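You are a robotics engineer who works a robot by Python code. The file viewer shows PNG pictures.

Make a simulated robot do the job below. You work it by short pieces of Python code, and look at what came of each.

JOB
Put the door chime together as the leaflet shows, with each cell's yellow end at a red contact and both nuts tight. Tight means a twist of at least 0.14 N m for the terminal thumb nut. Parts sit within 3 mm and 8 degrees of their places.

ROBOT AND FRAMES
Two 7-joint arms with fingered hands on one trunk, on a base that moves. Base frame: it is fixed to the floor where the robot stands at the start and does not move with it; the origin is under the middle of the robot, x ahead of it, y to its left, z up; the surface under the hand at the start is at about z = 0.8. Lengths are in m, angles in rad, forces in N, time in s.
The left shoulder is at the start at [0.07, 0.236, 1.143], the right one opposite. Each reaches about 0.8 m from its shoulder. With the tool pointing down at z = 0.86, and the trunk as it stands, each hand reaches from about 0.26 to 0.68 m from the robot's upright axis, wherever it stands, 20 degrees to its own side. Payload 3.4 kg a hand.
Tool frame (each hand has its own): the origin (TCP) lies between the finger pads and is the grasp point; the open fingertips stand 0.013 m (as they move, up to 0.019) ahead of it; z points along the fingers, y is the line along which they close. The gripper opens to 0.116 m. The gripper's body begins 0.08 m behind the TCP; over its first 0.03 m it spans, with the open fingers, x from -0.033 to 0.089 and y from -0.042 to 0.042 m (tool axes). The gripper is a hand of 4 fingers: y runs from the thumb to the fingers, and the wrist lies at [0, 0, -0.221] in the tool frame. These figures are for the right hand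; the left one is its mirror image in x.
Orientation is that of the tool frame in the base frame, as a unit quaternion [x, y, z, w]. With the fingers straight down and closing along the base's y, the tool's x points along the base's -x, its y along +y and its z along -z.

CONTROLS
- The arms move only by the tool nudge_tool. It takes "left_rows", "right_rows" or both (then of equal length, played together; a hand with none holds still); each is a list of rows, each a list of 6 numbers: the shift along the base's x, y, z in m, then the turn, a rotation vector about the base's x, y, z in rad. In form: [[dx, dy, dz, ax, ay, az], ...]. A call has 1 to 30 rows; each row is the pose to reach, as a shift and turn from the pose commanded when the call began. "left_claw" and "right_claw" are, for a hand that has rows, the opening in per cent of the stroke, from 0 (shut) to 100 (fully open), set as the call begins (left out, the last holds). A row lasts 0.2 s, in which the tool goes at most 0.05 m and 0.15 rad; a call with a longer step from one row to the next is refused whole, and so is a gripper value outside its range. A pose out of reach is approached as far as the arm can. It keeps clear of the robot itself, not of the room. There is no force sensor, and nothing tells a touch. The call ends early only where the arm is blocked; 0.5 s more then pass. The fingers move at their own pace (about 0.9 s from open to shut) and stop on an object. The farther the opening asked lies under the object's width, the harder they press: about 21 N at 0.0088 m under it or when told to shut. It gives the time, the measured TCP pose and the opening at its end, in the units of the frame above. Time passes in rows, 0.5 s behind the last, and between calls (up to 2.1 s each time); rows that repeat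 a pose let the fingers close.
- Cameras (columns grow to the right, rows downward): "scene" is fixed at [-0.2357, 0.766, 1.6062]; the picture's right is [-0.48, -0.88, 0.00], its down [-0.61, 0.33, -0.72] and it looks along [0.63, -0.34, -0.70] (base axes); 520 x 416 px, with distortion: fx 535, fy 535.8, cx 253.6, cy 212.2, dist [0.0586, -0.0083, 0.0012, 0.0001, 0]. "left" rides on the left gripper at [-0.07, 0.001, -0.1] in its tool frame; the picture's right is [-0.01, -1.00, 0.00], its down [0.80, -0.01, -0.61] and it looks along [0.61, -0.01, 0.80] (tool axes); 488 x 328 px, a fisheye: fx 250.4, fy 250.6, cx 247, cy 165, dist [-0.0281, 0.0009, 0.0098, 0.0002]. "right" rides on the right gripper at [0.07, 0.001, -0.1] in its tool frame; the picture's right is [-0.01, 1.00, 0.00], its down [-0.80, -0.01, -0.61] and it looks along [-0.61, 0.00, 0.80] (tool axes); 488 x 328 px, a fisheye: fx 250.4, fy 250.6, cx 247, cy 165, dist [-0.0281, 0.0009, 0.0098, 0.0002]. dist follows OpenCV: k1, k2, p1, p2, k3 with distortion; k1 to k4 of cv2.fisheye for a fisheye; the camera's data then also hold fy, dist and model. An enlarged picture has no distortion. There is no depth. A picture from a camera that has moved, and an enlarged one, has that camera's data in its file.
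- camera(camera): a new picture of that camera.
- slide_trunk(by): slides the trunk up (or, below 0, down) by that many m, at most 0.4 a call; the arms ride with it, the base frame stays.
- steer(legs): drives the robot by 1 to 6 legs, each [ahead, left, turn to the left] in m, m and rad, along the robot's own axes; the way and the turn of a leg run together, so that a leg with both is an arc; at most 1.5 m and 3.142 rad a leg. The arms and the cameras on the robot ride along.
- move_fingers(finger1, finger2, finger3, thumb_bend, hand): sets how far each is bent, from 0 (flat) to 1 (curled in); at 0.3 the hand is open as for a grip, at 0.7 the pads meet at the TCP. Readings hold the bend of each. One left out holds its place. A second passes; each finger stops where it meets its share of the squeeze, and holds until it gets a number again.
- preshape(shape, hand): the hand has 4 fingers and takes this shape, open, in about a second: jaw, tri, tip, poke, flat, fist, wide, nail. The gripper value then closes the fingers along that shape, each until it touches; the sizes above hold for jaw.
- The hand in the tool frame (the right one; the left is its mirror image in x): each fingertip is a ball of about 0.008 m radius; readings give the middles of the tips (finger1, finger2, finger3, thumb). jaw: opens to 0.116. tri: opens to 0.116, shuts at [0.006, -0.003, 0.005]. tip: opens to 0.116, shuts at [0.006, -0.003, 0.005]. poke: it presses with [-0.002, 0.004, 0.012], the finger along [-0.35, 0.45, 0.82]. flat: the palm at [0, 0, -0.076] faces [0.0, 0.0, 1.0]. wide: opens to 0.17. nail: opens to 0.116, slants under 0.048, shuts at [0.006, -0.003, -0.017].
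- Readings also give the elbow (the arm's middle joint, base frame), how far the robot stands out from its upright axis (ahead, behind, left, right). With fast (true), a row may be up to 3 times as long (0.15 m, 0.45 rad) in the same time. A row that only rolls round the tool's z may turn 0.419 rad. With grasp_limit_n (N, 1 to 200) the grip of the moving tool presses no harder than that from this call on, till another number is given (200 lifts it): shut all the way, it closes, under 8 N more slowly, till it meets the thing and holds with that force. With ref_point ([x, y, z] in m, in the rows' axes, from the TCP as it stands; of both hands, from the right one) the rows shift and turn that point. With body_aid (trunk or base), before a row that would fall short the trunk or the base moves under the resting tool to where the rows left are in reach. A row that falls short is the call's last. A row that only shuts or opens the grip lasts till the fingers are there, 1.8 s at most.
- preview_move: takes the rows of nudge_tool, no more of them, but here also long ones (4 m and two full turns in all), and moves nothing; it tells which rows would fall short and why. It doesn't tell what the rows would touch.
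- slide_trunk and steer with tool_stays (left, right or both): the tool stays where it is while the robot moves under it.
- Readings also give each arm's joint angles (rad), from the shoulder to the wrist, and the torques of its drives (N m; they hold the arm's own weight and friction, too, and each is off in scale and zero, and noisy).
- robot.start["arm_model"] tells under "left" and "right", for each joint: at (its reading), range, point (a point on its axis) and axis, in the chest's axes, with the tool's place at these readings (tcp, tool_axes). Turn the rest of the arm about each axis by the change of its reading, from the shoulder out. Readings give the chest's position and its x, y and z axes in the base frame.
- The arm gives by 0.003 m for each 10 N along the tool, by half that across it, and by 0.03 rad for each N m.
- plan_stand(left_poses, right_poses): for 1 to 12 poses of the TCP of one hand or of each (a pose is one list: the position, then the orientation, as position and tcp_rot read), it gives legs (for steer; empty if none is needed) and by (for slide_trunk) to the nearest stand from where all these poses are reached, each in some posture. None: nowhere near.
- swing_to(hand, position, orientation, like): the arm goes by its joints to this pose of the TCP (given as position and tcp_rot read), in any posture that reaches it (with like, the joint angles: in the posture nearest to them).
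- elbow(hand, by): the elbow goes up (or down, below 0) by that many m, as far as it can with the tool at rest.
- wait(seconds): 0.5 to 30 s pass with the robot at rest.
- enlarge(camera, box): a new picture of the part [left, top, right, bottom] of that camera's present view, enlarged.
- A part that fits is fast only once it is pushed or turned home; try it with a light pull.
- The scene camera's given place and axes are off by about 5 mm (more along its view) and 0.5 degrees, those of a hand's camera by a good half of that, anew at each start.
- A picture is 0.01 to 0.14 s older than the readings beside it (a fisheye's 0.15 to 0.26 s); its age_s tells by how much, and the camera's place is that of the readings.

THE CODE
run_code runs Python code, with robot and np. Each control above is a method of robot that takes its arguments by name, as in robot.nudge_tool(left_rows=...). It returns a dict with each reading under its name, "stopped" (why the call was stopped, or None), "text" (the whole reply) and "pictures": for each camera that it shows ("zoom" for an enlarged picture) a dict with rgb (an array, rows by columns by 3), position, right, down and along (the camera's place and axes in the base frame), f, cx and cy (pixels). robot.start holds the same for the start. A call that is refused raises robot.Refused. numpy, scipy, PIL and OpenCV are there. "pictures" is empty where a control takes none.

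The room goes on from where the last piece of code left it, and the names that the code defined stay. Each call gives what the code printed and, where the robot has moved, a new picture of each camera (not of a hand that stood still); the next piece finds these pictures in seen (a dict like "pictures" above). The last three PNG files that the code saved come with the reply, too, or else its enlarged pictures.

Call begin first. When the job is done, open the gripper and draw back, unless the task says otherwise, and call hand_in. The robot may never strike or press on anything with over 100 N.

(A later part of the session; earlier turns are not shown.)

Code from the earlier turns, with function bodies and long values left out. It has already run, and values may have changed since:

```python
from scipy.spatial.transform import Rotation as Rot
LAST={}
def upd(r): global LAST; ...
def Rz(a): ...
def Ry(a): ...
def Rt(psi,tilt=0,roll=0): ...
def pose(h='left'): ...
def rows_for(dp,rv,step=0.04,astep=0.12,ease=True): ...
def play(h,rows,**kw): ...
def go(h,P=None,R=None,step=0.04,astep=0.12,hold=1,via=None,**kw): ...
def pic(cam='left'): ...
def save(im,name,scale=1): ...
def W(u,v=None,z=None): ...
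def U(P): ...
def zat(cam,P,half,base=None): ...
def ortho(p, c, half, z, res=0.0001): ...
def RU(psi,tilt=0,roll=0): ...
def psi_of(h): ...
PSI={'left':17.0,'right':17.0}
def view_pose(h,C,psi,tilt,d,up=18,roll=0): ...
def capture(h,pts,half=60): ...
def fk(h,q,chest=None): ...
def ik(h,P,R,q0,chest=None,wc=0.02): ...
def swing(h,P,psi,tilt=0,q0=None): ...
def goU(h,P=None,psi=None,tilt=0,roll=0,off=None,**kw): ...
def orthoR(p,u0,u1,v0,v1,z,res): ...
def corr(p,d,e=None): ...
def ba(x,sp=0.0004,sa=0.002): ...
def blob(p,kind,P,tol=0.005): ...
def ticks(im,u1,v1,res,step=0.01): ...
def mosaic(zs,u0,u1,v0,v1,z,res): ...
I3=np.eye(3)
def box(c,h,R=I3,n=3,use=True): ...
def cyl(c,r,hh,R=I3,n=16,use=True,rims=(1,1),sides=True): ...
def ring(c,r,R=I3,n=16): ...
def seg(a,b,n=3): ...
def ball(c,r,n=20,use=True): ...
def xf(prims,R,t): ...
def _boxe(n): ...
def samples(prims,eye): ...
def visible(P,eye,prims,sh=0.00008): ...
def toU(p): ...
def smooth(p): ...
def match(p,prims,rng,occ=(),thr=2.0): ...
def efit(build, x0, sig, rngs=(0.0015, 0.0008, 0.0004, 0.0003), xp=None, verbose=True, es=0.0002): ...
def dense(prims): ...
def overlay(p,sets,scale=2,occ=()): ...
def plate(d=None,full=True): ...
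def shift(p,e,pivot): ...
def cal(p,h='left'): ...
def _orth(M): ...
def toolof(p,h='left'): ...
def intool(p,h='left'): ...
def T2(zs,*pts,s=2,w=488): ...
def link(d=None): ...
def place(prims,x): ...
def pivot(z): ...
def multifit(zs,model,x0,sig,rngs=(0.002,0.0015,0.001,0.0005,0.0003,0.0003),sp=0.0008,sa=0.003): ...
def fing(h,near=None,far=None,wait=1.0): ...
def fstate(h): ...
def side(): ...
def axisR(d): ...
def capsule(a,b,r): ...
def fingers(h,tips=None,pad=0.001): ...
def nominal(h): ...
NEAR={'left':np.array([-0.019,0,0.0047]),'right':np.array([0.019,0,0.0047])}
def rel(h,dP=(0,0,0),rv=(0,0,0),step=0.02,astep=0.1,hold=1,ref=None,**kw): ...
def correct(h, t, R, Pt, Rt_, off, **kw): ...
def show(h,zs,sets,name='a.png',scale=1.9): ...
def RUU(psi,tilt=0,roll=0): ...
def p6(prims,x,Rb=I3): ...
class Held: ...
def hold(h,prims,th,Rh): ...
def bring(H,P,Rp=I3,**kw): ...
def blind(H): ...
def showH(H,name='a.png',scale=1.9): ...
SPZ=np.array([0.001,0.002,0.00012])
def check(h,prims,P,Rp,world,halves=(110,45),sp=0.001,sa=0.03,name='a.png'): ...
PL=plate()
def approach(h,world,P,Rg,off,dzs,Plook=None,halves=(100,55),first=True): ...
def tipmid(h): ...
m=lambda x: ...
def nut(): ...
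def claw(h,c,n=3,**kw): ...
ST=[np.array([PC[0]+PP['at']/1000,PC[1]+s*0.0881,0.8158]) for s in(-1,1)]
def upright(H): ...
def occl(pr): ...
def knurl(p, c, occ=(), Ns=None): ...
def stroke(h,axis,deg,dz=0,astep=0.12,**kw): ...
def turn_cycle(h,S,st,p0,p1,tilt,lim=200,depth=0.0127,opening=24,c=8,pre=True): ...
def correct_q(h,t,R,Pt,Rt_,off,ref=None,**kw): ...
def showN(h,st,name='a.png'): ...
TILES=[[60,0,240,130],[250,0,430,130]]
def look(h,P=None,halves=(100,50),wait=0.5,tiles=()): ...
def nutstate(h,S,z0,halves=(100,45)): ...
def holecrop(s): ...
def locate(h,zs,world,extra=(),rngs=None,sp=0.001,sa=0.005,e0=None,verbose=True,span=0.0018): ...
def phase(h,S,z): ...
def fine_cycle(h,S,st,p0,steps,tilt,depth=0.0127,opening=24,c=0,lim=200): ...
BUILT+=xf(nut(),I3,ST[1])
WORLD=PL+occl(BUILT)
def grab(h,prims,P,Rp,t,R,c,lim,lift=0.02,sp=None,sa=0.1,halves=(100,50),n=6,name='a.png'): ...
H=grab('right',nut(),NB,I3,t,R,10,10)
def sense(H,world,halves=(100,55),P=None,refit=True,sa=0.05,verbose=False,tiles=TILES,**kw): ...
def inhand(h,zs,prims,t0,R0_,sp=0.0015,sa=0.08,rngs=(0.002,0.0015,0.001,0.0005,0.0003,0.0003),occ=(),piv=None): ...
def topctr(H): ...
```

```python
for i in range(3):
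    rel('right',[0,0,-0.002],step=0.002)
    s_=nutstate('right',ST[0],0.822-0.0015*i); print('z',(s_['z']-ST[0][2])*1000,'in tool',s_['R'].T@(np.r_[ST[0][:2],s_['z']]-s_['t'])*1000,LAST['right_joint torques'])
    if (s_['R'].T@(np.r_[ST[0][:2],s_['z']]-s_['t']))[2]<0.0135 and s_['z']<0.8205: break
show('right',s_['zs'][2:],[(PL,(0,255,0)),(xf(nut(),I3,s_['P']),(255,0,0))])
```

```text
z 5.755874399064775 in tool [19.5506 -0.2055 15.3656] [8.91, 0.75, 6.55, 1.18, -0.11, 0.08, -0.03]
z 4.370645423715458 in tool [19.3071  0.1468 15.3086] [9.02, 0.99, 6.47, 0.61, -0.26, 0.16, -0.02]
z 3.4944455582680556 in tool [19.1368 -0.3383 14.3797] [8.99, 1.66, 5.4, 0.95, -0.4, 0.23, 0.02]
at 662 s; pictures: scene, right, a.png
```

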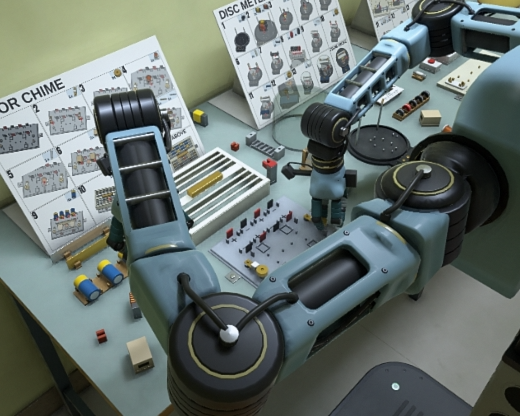

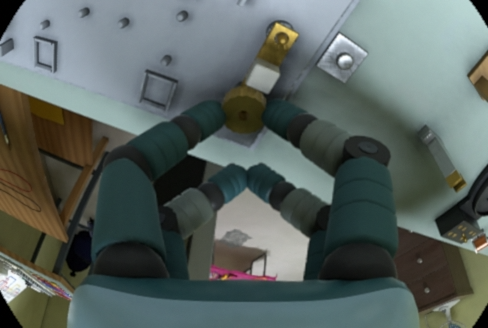

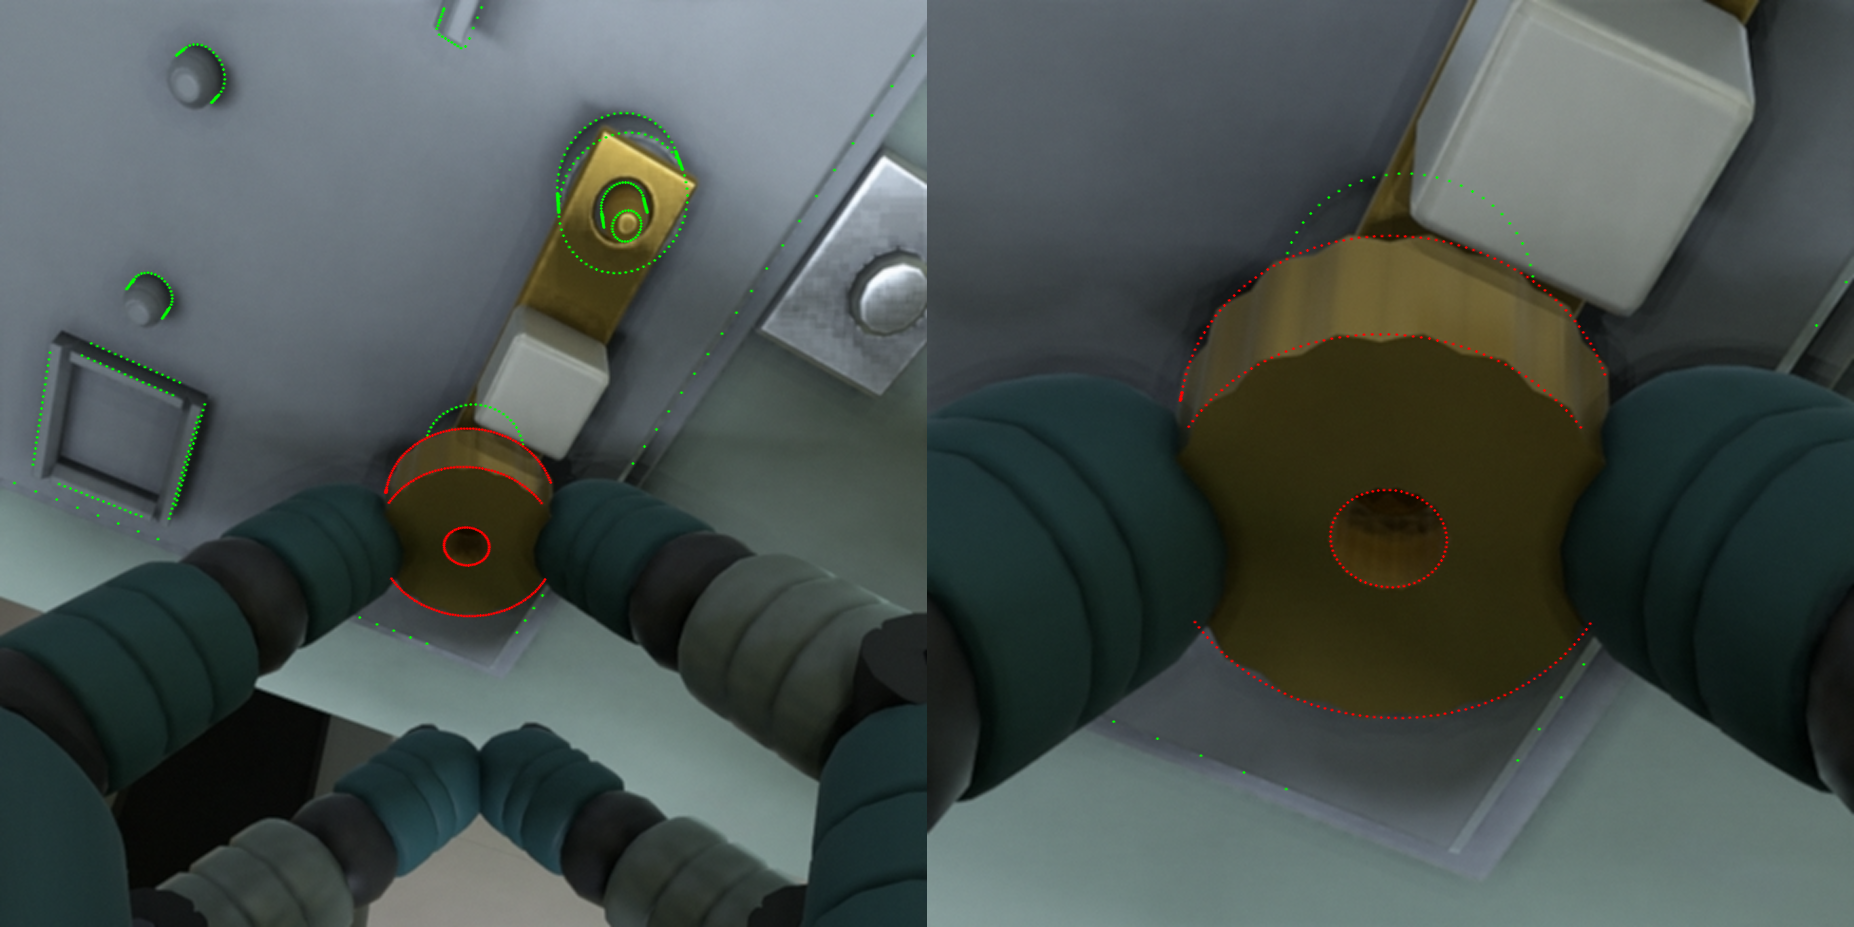

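```python
stroke.t=s_['t']; stroke('right',[ST[0][0],ST[0][1],0.822],-57,dz=-0.0008,astep=0.08)
st=nutstate('right',ST[0],0.819); print(st['z'],st['ang'],PSI)
def run_cycle(h,S,st,p0,p1,tilt,zexp,depth=0.0127,opening=24,c=8,lim=12):
    off=np.array([NEAR[h][0]*1.02,0.0005 if h=='left' else -0.0005,depth]); ax=np.array([S[0],S[1],zexp])
    claw(h,opening,4)
    e=ax-(st['t']+st['R']@off)
    if np.linalg.norm(e)>0.004: print('big error',e*1000); return None
    R=RUU(p0,tilt); correct_q(h,st['t'],st['R'],ax,R,off,ref=ax-st['t'],astep=0.14); PSI[h]=p0
    claw(h,c,5,grasp_limit_n=lim)
    stroke.t=ax-R@off; stroke(h,ax,p1-p0,dz=-0.0002,astep=0.1); tq=LAST[h+'_joint torques'][6]
    s2=nutstate(h,S,zexp); print('e',(e*1000).round(1),'z %.2f ang %.1f tq %.2f %.2f'%((s2['z']-S[2])*1000,s2['ang'],tq,LAST[h+'_joint torques'][6])); return s2
zexp=0.8189; crops=[holecrop(st)]
for i in range(12):
    s2=run_cycle('right',ST[0],st,205,150,-8,zexp)
    if s2 is None: break
    st=s2; zexp-=0.00012; crops.append(holecrop(st))
save(np.clip(np.hstack(crops).astype(float)*2.2,0,255).astype(np.uint8),'b.png',1.5)
```

```text
0.8194178889754392 2.6186902932895753 {'left': 0, 'right': 150}
e [-0.3  0.4 -1.2] z 3.56 ang -9.2 tq 0.04 0.10
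e [ 0.5 -0.4  0.6] z 3.42 ang -1.6 tq 0.00 0.08
e [-0.4  0.6  0.5] z 4.09 ang -8.3 tq 0.02 0.02
e [-0.3 -1.4  0.6] z 3.06 ang 5.3 tq 0.02 0.06
e [2.2 0.2 0. ] z 3.44 ang -7.3 tq -0.06 0.03
e [-1.2  0.9 -0.1] z 3.55 ang 9.5 tq 0.06 0.03
e [-0.8 -0.2  0.1] z 3.04 ang -2.6 tq 0.06 0.06
e [ 0.6 -0.2  0.2] z 2.64 ang 4.5 tq 0.04 0.04
e [-0.6  0.7 -0.1] z 2.50 ang -6.2 tq 0.04 0.06
e [0.7 0.1 0.1] z 2.35 ang 0.3 tq 0.03 0.01
e [-1.1  0.3 -0. ] z 2.31 ang 8.2 tq 0.06 0.06
e [ 1.  -0.4  0.6] z 2.28 ang -5.4 tq 0.07 0.01
at 767 s; pictures: scene, right, b.png
```

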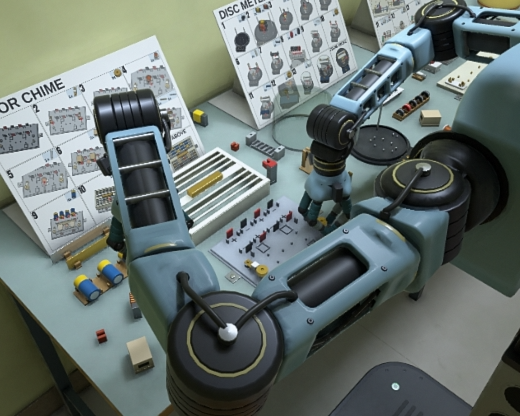

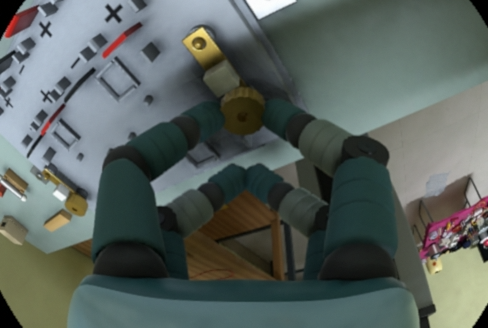

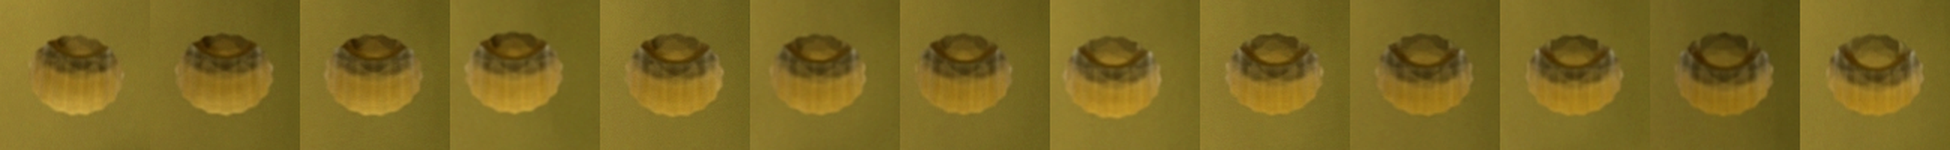

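```python
crops=[]; zexp=ST[0][2]+0.0019
for i in range(14):
    s2=run_cycle('right',ST[0],st,205,150,-8,zexp,lim=200,c=0)
    if s2 is None: break
    st=s2; zexp=max(zexp-0.00012,ST[0][2]+0.0003); crops.append(holecrop(st))
    if abs(LAST['right_joint torques'][6]-0.045)>0.09: break
save(np.clip(np.hstack(crops).astype(float)*2.2,0,255).astype(np.uint8),'b.png',1.35)
```

```text
e [ 0.1  0.4 -0.2] z 2.12 ang -1.3 tq -0.02 0.00
e [ 0.5 -0.9  0.5] z 2.69 ang 5.9 tq -0.05 0.00
e [-0.7  0.4  0.2] z 1.97 ang -9.0 tq 0.06 0.10
e [ 1.3 -0.7 -0.7] z 1.78 ang -1.9 tq -0.04 0.04
e [-0.9  1.9  0.5] z 1.60 ang -7.4 tq -0.01 0.02
e [-0.9  0.6  0.2] z 1.52 ang -5.1 tq 0.06 0.05
e [-0.6 -0.5  0.1] z 1.51 ang -2.0 tq 0.10 0.05
e [ 1.5 -2.   0.5] z 2.15 ang 4.5 tq 0.01 0.04
e [-0.3 -0.3 -0.5] z 1.18 ang 8.9 tq -0.01 0.05
e [ 1.3 -0.1  0.9] z 1.48 ang -6.0 tq 0.03 -0.01
e [-1.   1.1 -1. ] z 0.87 ang -0.5 tq 0.03 0.02
e [ 0.9 -0.   0.1] z 0.80 ang 5.5 tq 0.03 -0.03
e [-1.   1.8  0.5] z 0.69 ang 2.3 tq 0.01 0.01
e [-0.7 -0.9  0.5] z 0.61 ang 0.1 tq 0.09 0.09
at 888 s; pictures: scene, right, b.png
```

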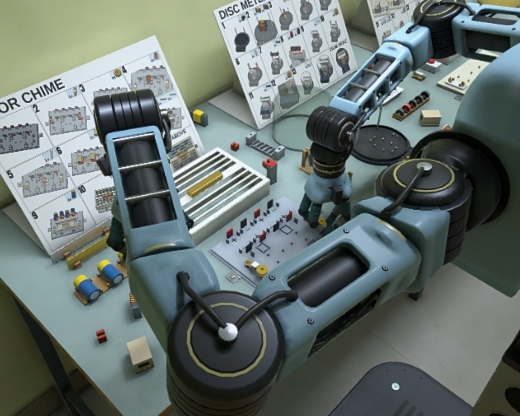

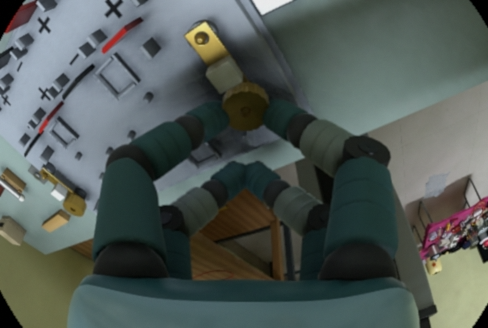

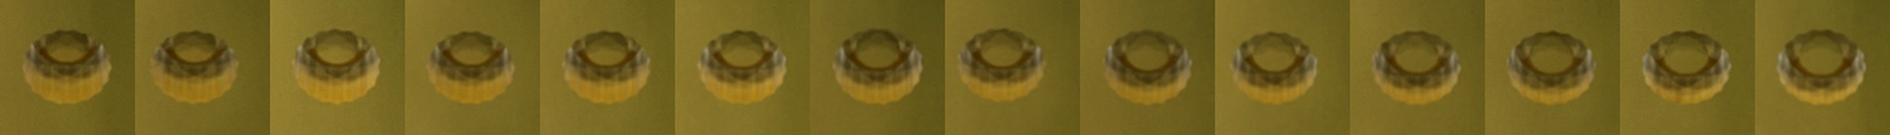

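```python
crops=[]
for i in range(7):
    st['z']=ST[0][2]+0.0004
    st=fine_cycle('right',ST[0],st,205,[-23,-8,-8,-8,-8],-8,depth=0.0125); crops.append(holecrop(st))
    if abs(st['moved'][-1])+abs(st['moved'][-2])<7: break
save(np.clip(np.hstack(crops).astype(float)*2.2,0,255).astype(np.uint8),'b.png',2); save(np.hstack([st['s1']['zs'][-1]['rgb'],st['zs'][-1]['rgb']]),'a.png',1.5)
```

```text
e [-2.1  0.9 -1.4] z 0.56 close -0.5 -23:-24.5(tq 0.07 0.08) -8:-7.4(tq 0.09 0.09) -8:-7.5(tq 0.12 0.08) -8:-6.2(tq 0.16 0.13) -8:-6.9(tq 0.19 0.23)
e [-3.3  0.7 -0.1] z 0.66 close -0.2 -23:-21.6(tq 0.22 0.23) -8:-0.5(tq 0.06 0.05) -8:-1.1(tq 0.16 0.11) -8:-0.3(tq 0.19 0.12) -8:0.5(tq 0.19 0.11)
at 921 s; pictures: scene, right, b.png, a.png
```

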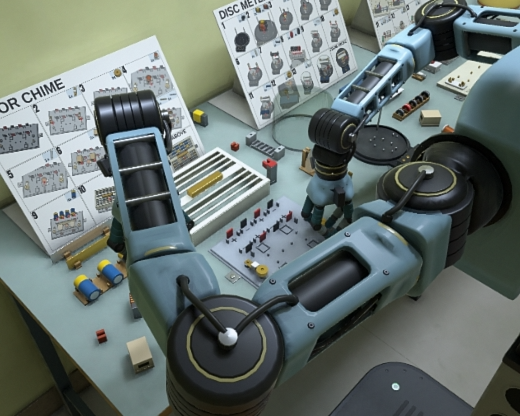

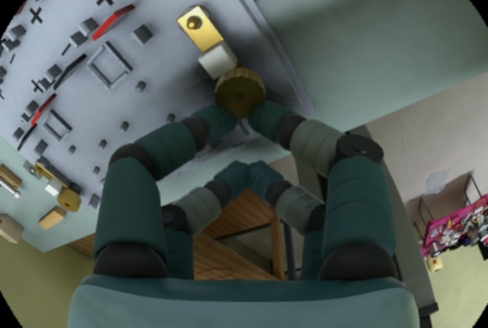

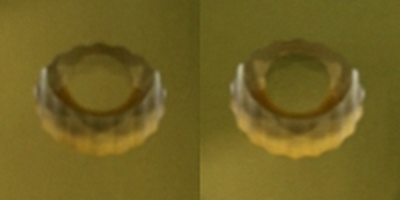

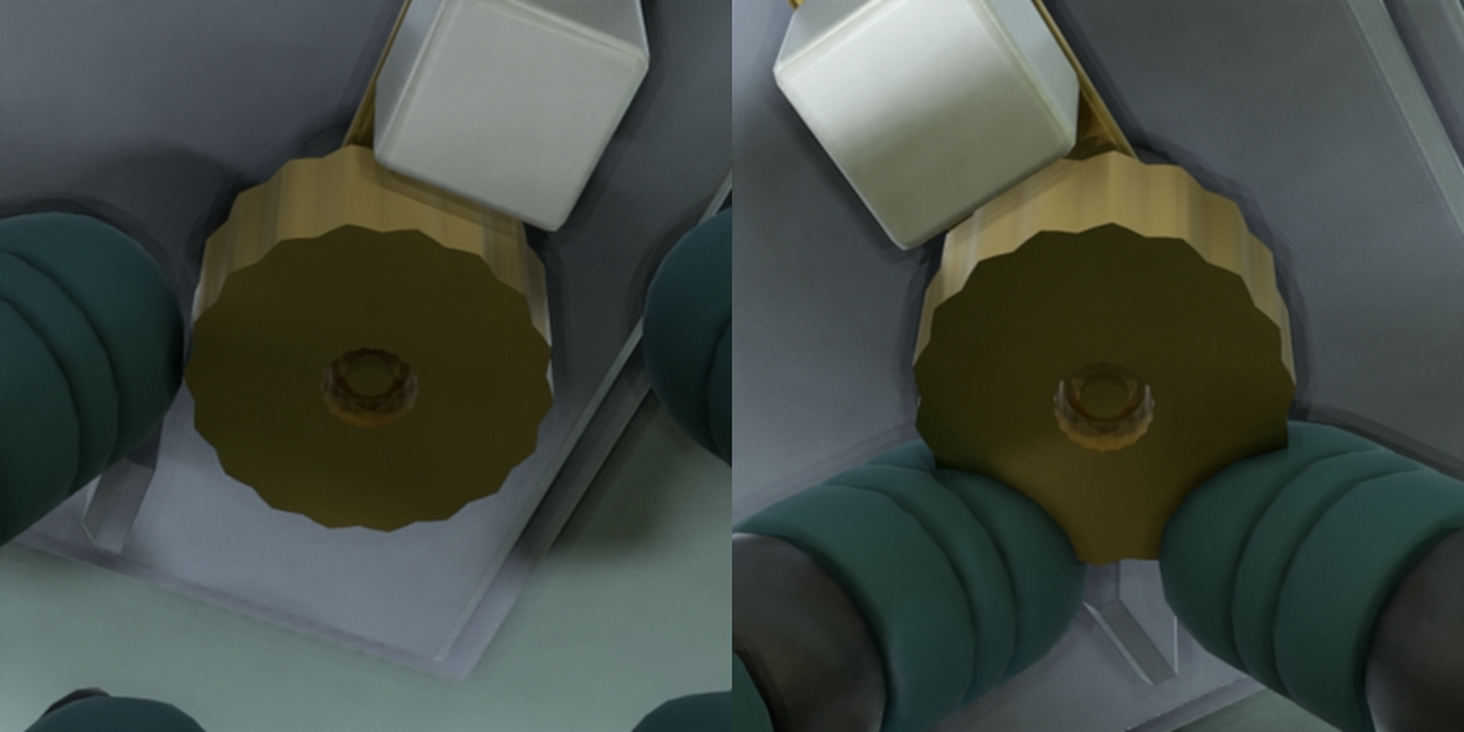

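```python
claw('right',24,4); print('open',[upd(robot.wait(seconds=0.5))['right_joint torques'][6] for i in range(5)])
st=nutstate('right',ST[0],0.8162); print(st['z'],st['ang']); st['z']=ST[0][2]+0.0003
st=fine_cycle('right',ST[0],st,198,[-5,-5,-5,-5,-5],-8,depth=0.0122)
claw('right',24,4); print('open',[upd(robot.wait(seconds=0.5))['right_joint torques'][6] for i in range(5)])
save(np.hstack([st['s1']['zs'][-1]['rgb'],st['zs'][-1]['rgb']]),'a.png',1.5)
```

```text
open [-0.05, -0.05, -0.02, 0.0, 0.02]
0.8163448291266805 6.02100134393346
e [ 0.4 -1.4 -0.3] z 0.62 close 0.1 -5:0.0(tq 0.04 -0.01) -5:-9.4(tq 0.09 0.09) -5:-11.9(tq 0.14 0.11) -5:-1.3(tq 0.17 0.19) -5:-6.0(tq 0.21 0.28)
open [-0.05, -0.04, -0.06, 0.0, 0.03]
at 945 s; pictures: scene, right, a.png
```

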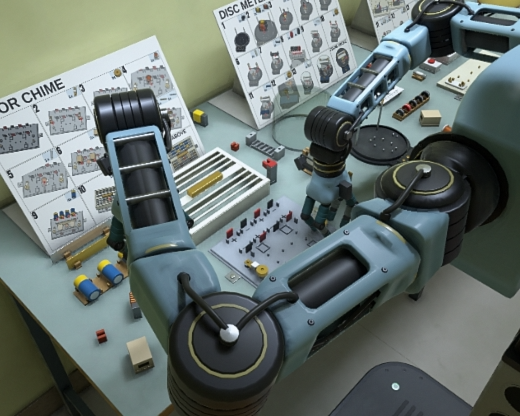

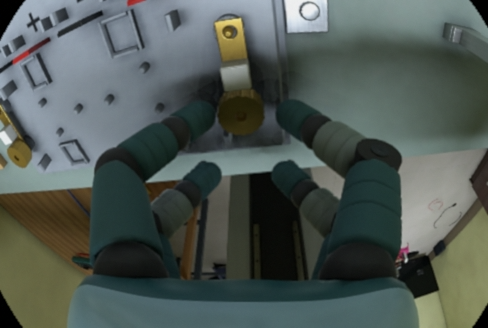

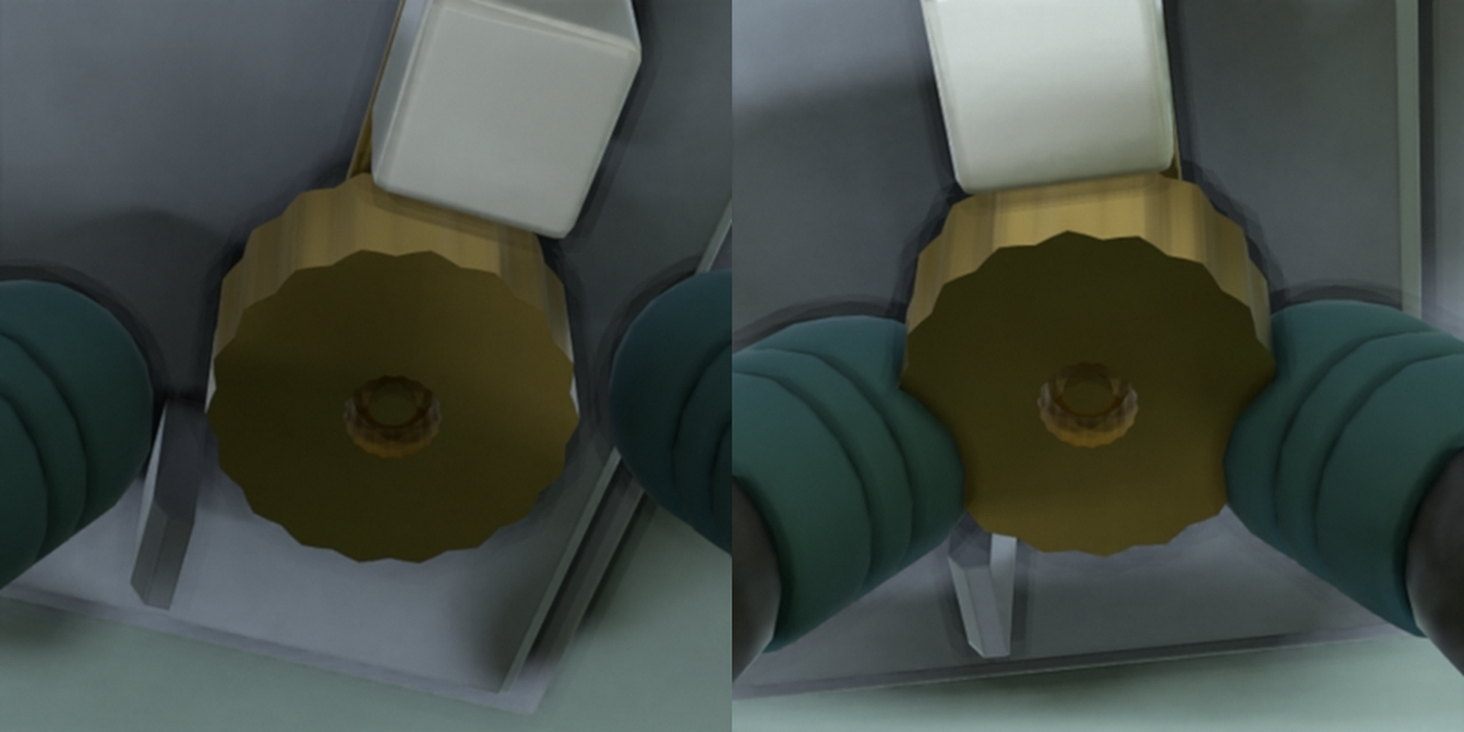

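```python
rel('right',[0,0,0.09],step=0.02)
BUILT+=xf(nut(),I3,ST[0]); WORLD=PL+occl(BUILT)
claw('right',60,3)
goU('right',[0.47,-0.20,0.95],180,0,step=0.035)
CO=np.array([0.412,-0.315,0.815]); BX=np.array([0.485,-0.345,0.815]); CV=[];BV=[]
for psi,tilt,du,dv in ((180,-25,0.02,0),(100,-15,0.03,-0.01),(20,-15,0.03,-0.02),(240,-15,0.03,0.01)):
    r=goU('right',[CO[0]+du,CO[1]+dv,0.90],psi,tilt,off=NEAR['right'],hold=2,step=0.03); print(r['right_joint angles'])
    CV+=look('right',CO,(45,)); BV+=look('right',BX,(60,),wait=0)
save(np.vstack([np.hstack([z['rgb'] for z in CV]),np.hstack([z['rgb'] for z in BV])]),'a.png',1)
```

```text
[1.511, 1.457, -1.773, 1.735, -1.504, 1.731, -1.299]
[1.431, 1.703, -1.686, 1.831, -1.351, 1.333, -0.106]
[1.408, 1.866, -1.676, 2.028, -1.59, 1.056, 1.372]
[1.248, 1.59, -1.487, 2.037, -1.815, 1.573, -2.147]
at 968 s; pictures: scene, right, a.png
```

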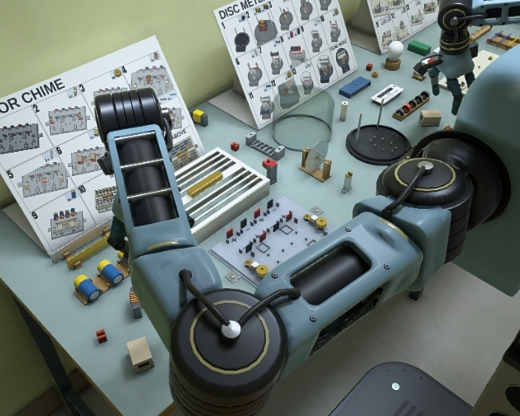

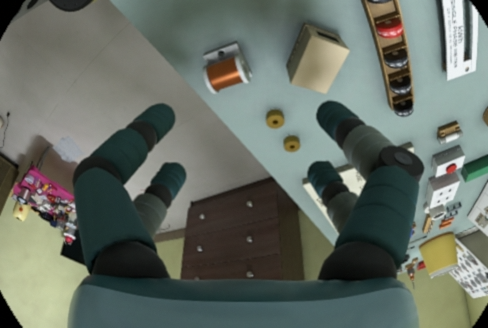

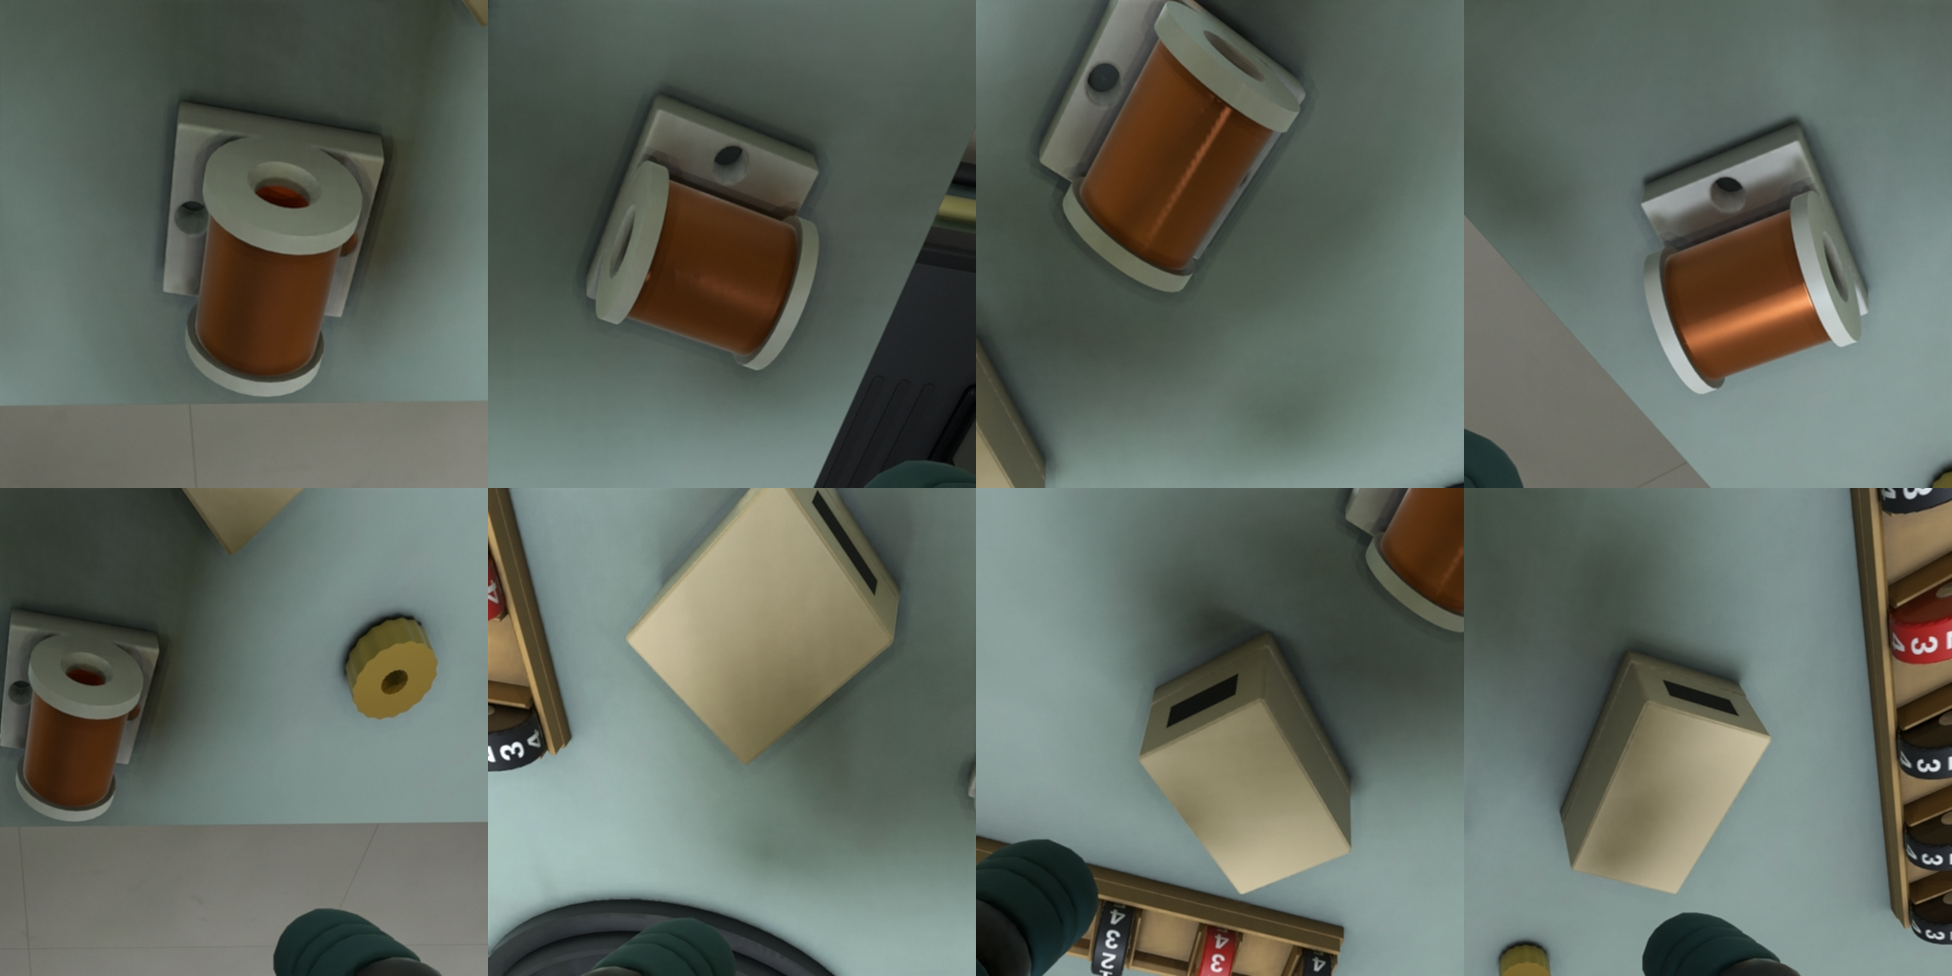

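```python
def T1(zs,*pts): return T2(zs,*pts,s=1)
print('coil')
T1(CV,(180,125),None,None,(1801,141)); T1(CV,(164,291),None,None,(1643,201)); T1(CV,(384,157),(657,108),(1041,160),None); T1(CV,(190,218),None,None,(1729,195)); T1(CV,None,(731,165),(1103,82),None)
T1(CV,(284,186),(622,237),None,(1837,262)); T1(CV,None,(818,172),None,None) if 0 else None
T1(CV,(181,101),None,None,(1797,123))
print('box')
f=lambda x,y:(x,y-488)
T1(BV,None,f(627,637),f(1243,893),f(1770,739)); T1(BV,None,f(746,764),f(1350,851),f(1647,702)); T1(BV,None,f(893,640),f(1261,698),f(1573,867)); T1(BV,None,None,f(1141,759),f(1676,893))
```

```text
coil
[ 434.6 -304.7  809.8] [[-1.2, -2.3], [-0.9, 2.2]]
[ 405.8 -299.6  809.2] [[-1.5, -2.7], [-1.0, 3.1]]
[ 427.9 -337.9  806.6] [[1.1, -5.6], [7.3, 2.0], [-0.4, 4.0]]
[ 419.8 -305.5  810.6] [[-0.3, -0.6], [-0.2, 0.6]]
[ 414.2 -331.5  805.1] [[2.2, -3.2], [2.3, 3.2]]
[ 431.3 -321.5  818.7] [[2.4, -9.9], [3.8, 5.8], [-0.9, 3.2]]
[ 433.6 -304.7  801.8] [[-0.4, -0.7], [-0.3, 0.7]]
box
[ 509.6 -338.3  829.1] [[5.8, 1.1], [-2.5, 2.3], [1.6, -2.6]]
[ 487.9 -316.3  829.2] [[3.7, -0.8], [-0.3, 2.1], [1.6, -1.6]]
[ 457.6 -346.5  828.6] [[2.6, -1.6], [-0.2, 2.9], [-0.3, -1.0]]
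[ 478.7 -368.1  829.4] [[-1.2, 1.0], [-1.2, -0.6]]
at 968 s; pictures: none, as the robot has not moved
```

```python
RX=Ry(90)
CD=dict(la=15,lb=17,t=6,za=19,rf=12,fo=15,ft=3,rw=10.3,rb=5.3,rh=3)
def coil(d=None):
    d={k:v/1000 for k,v in (d or CD).items()}
    L=[box([0,0,d['t']/2],[d['la'],d['lb'],d['t']/2],n=6),cyl([0,0,d['za']],d['rw'],d['fo']-d['ft'],RX,n=24)]
    for s in(-1,1):
        L+=[cyl([s*(d['fo']-d['ft']/2),0,d['za']],d['rf'],d['ft']/2,RX,n=28,sides=False),ring([s*d['fo'],0,d['za']],d['rb'],RX),ring([0,s*0.013,d['t']],d['rh'],n=12)]
    return L
ck=list(CD)
m=lambda x:place(coil(dict(zip(ck,x[3:]))),[x[0],x[1],0.8001,x[2]])
xx,sd,zz=multifit(CV,m,[0.417,-0.3187,np.radians(-10)]+[CD[k] for k in ck],[0.002,0.002,0.05]+[1.0]*len(ck),rngs=(0.003,0.002,0.002,0.0015,0.001,0.0007,0.0005,0.0003,0.0003),sp=0.0013,sa=0.005); print(xx,sd)
COX=xx; czz=zz
BD=dict(la=21.5,lb=15.5,h=29,zs=5,sw=9,s0=14,s1=22)
def rbox(d=None):
    d={k:v/1000 for k,v in (d or BD).items()}
    L=[box([0,0,d['h']/2],[d['la'],d['lb'],d['h']/2],n=8)]
    for s in(-1,1):
        x=s*d['la']
        L+=[seg([x,-d['sw'],z],[x,d['sw'],z],4) for z in(d['s0'],d['s1'])]+[seg([x,y,d['s0']],[x,y,d['s1']],3) for y in(-d['sw'],d['sw'])]
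    return L
bk=[k for k in BD if k!='zs']
mb=lambda x:place(rbox(dict(zip(bk,x[3:]))),[x[0],x[1],0.8001,x[2]])
bx,sd,zb=multifit(BV[1:],mb,[0.4835,-0.3423,np.radians(44)]+[BD[k] for k in bk],[0.002,0.002,0.05]+[1.5]*len(bk),rngs=(0.003,0.002,0.002,0.0015,0.001,0.0007,0.0005,0.0003,0.0003),sp=0.0013,sa=0.005); print(bx,sd)
save(np.vstack([np.hstack([overlay(z,[(m(xx),(0,255,255))],1) for z in zz]),np.hstack([overlay(z,[(mb(bx),(255,0,0))],1) for z in zb]+[BV[0]['rgb']])]),'a.png',1)
```

```text
efit n 620 med mm 0.029
[ 0.4163 -0.3191 -0.172  14.7332 16.8845  6.5737 18.2847 12.3973 14.9728  3.0708 11.0154  5.7777  2.8585] [0.0006 0.0006 0.0028 0.0641 0.0554 0.1389 0.1338 0.0458 0.0479 0.0308 0.041  0.062  0.0494]
efit n 238 med mm 0.063
[ 0.4837 -0.3427  0.7774 21.8177 15.6554 28.8499  8.8839 13.317  22.0232] [0.0007 0.0007 0.0033 0.0915 0.0732 0.2698 0.074  0.2841 0.293 ]
at 968 s; pictures: a.png
```

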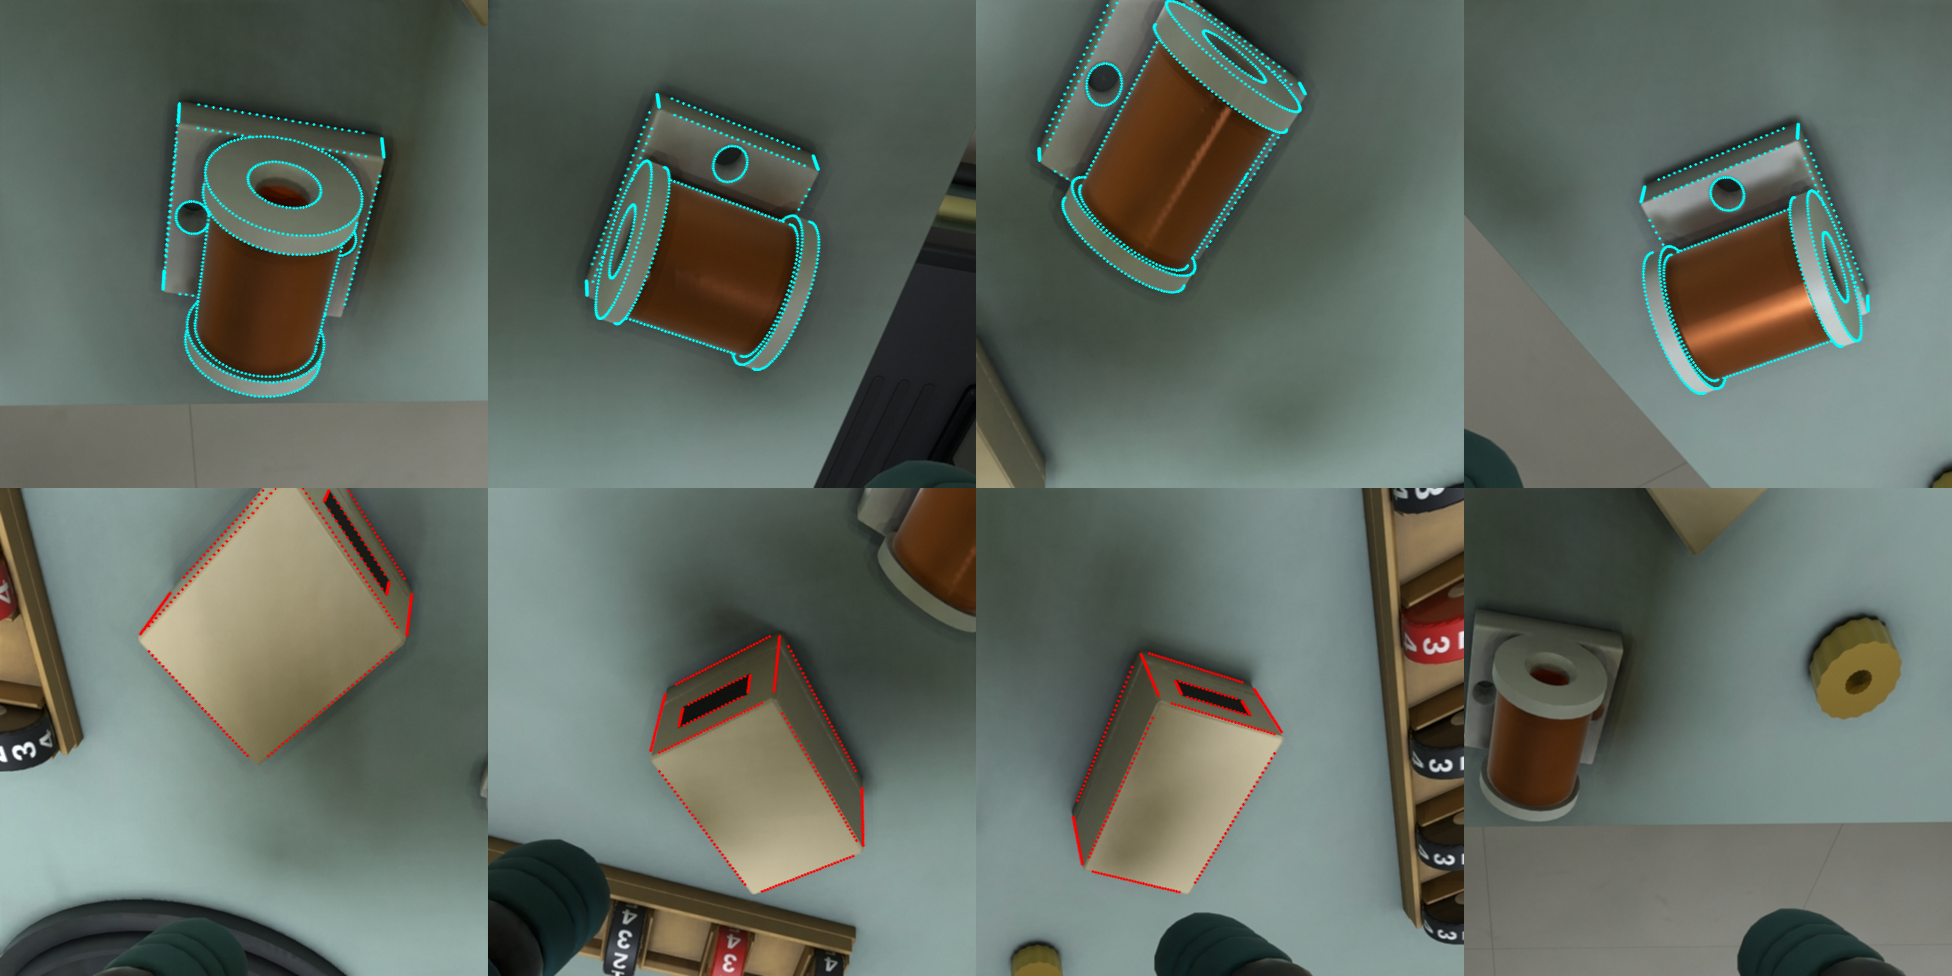

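```python
CD=dict(zip(ck,COX[3:])); BD.update(zip(bk,bx[3:])); BXR=[bx[0],bx[1],0.8001,bx[2]]
CO=[COX[0],COX[1],0.8001,COX[2]]; ya=np.degrees(CO[3])
claw('right',30,3)
goU('right',[CO[0],CO[1],0.88],180+ya,-8,off=NEAR['right'],step=0.02)
goU('right',[CO[0],CO[1],0.85],180+ya,-8,off=NEAR['right'],step=0.02)
world=place(coil(),CO); Rg=RUU(180+ya,-8)
zs,t,R=approach('right',world,[CO[0]+0.0003,CO[1],0.8190],Rg,NEAR['right'],[0.012,0.002,0,None],halves=(100,65),Plook=[CO[0],CO[1],0.815]); fstate('right')
show('right',zs,[(world,(255,0,0))],'b.png',1.5)
```

```text
cam shift mm [ 1.9 -0.2 -0.6] deg [ 0.03 -0.01 -0.03] sd [0.11 0.14 0.14] score/pt 6.58 n 336
  move mm [ -1.14   3.57 -19.41] deg [-0.03 -0.01 -0.01]
  move mm [ -0.52  -1.18 -11.17] deg [-0.04 -0.05 -0.05]
  move mm [ 0.59  0.24 -2.47] deg [-0.13 -0.12 -0.02]
AT [ 0.46  0.63 -0.55] [0.  0.2 0.1]
w 0.0358 [0.58, 0.58, 0.58, 0.57] [[18.3, 24.8, 3.3], [-18.7, 24.8, 4.6], [-18.4, -25.4, 4.0], [17.9, -24.6, 4.4]]
at 978 s; pictures: scene, right, b.png
```

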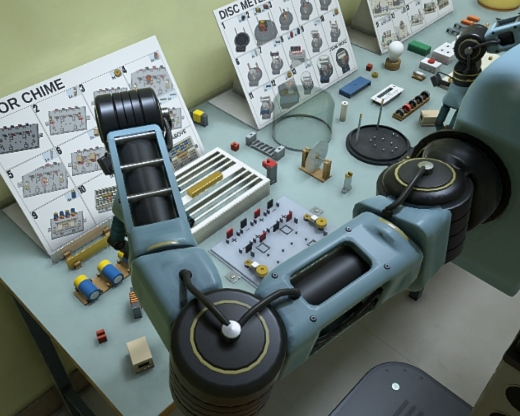

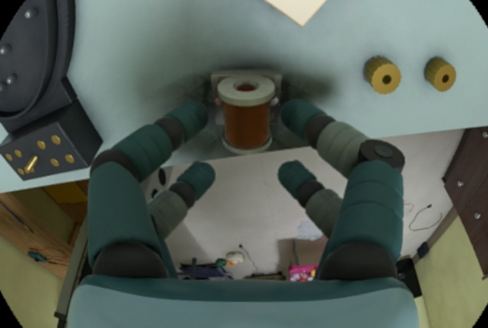

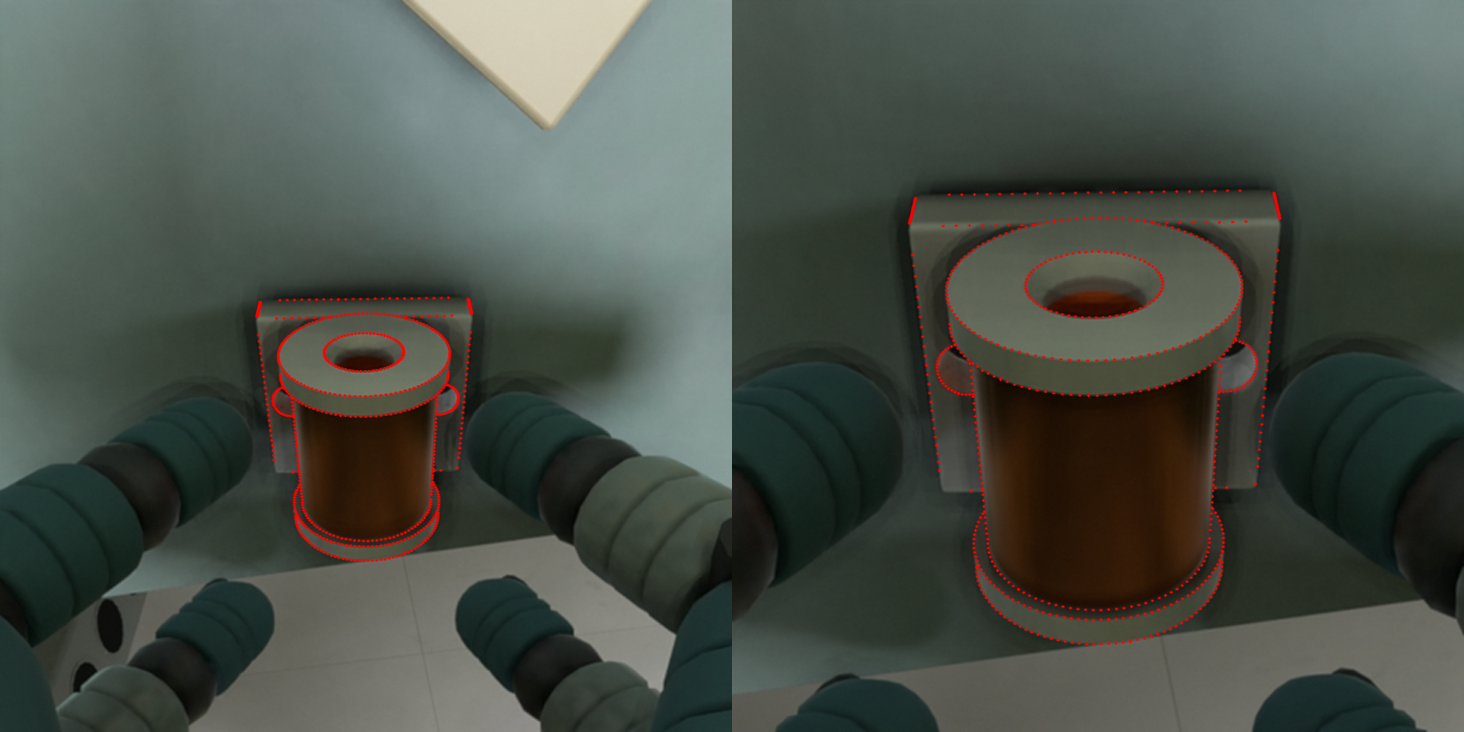

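```python
H=grab('right',coil(),CO[:3],Rz(ya),t,R,10,12,halves=(100,65),sp=np.array([0.001,0.002,0.001]))
```

```text
expect [20.9677  0.7475 22.9545]
w 0.019 [0.65, 0.72, 0.72, 0.63] [[19.8, 15.9, 4.1], [-19.0, 5.6, -0.3], [-19.4, -6.9, -0.4], [17.7, -15.1, 4.0]]
w 0.019 [0.65, 0.72, 0.72, 0.63] [[19.8, 15.9, 4.1], [-19.0, 5.6, -0.3], [-19.4, -6.9, -0.4], [17.7, -15.1, 4.0]]
  in hand mm [20.79  0.02 22.18] slid [-0.05 -0.61 -0.79] turned deg [-0.5 -0.4  0.1] sd [0.2 0.1 0.1]
rpy [-0.5081  0.1849 -9.8775]
at 982 s; pictures: scene, right, a.png
```

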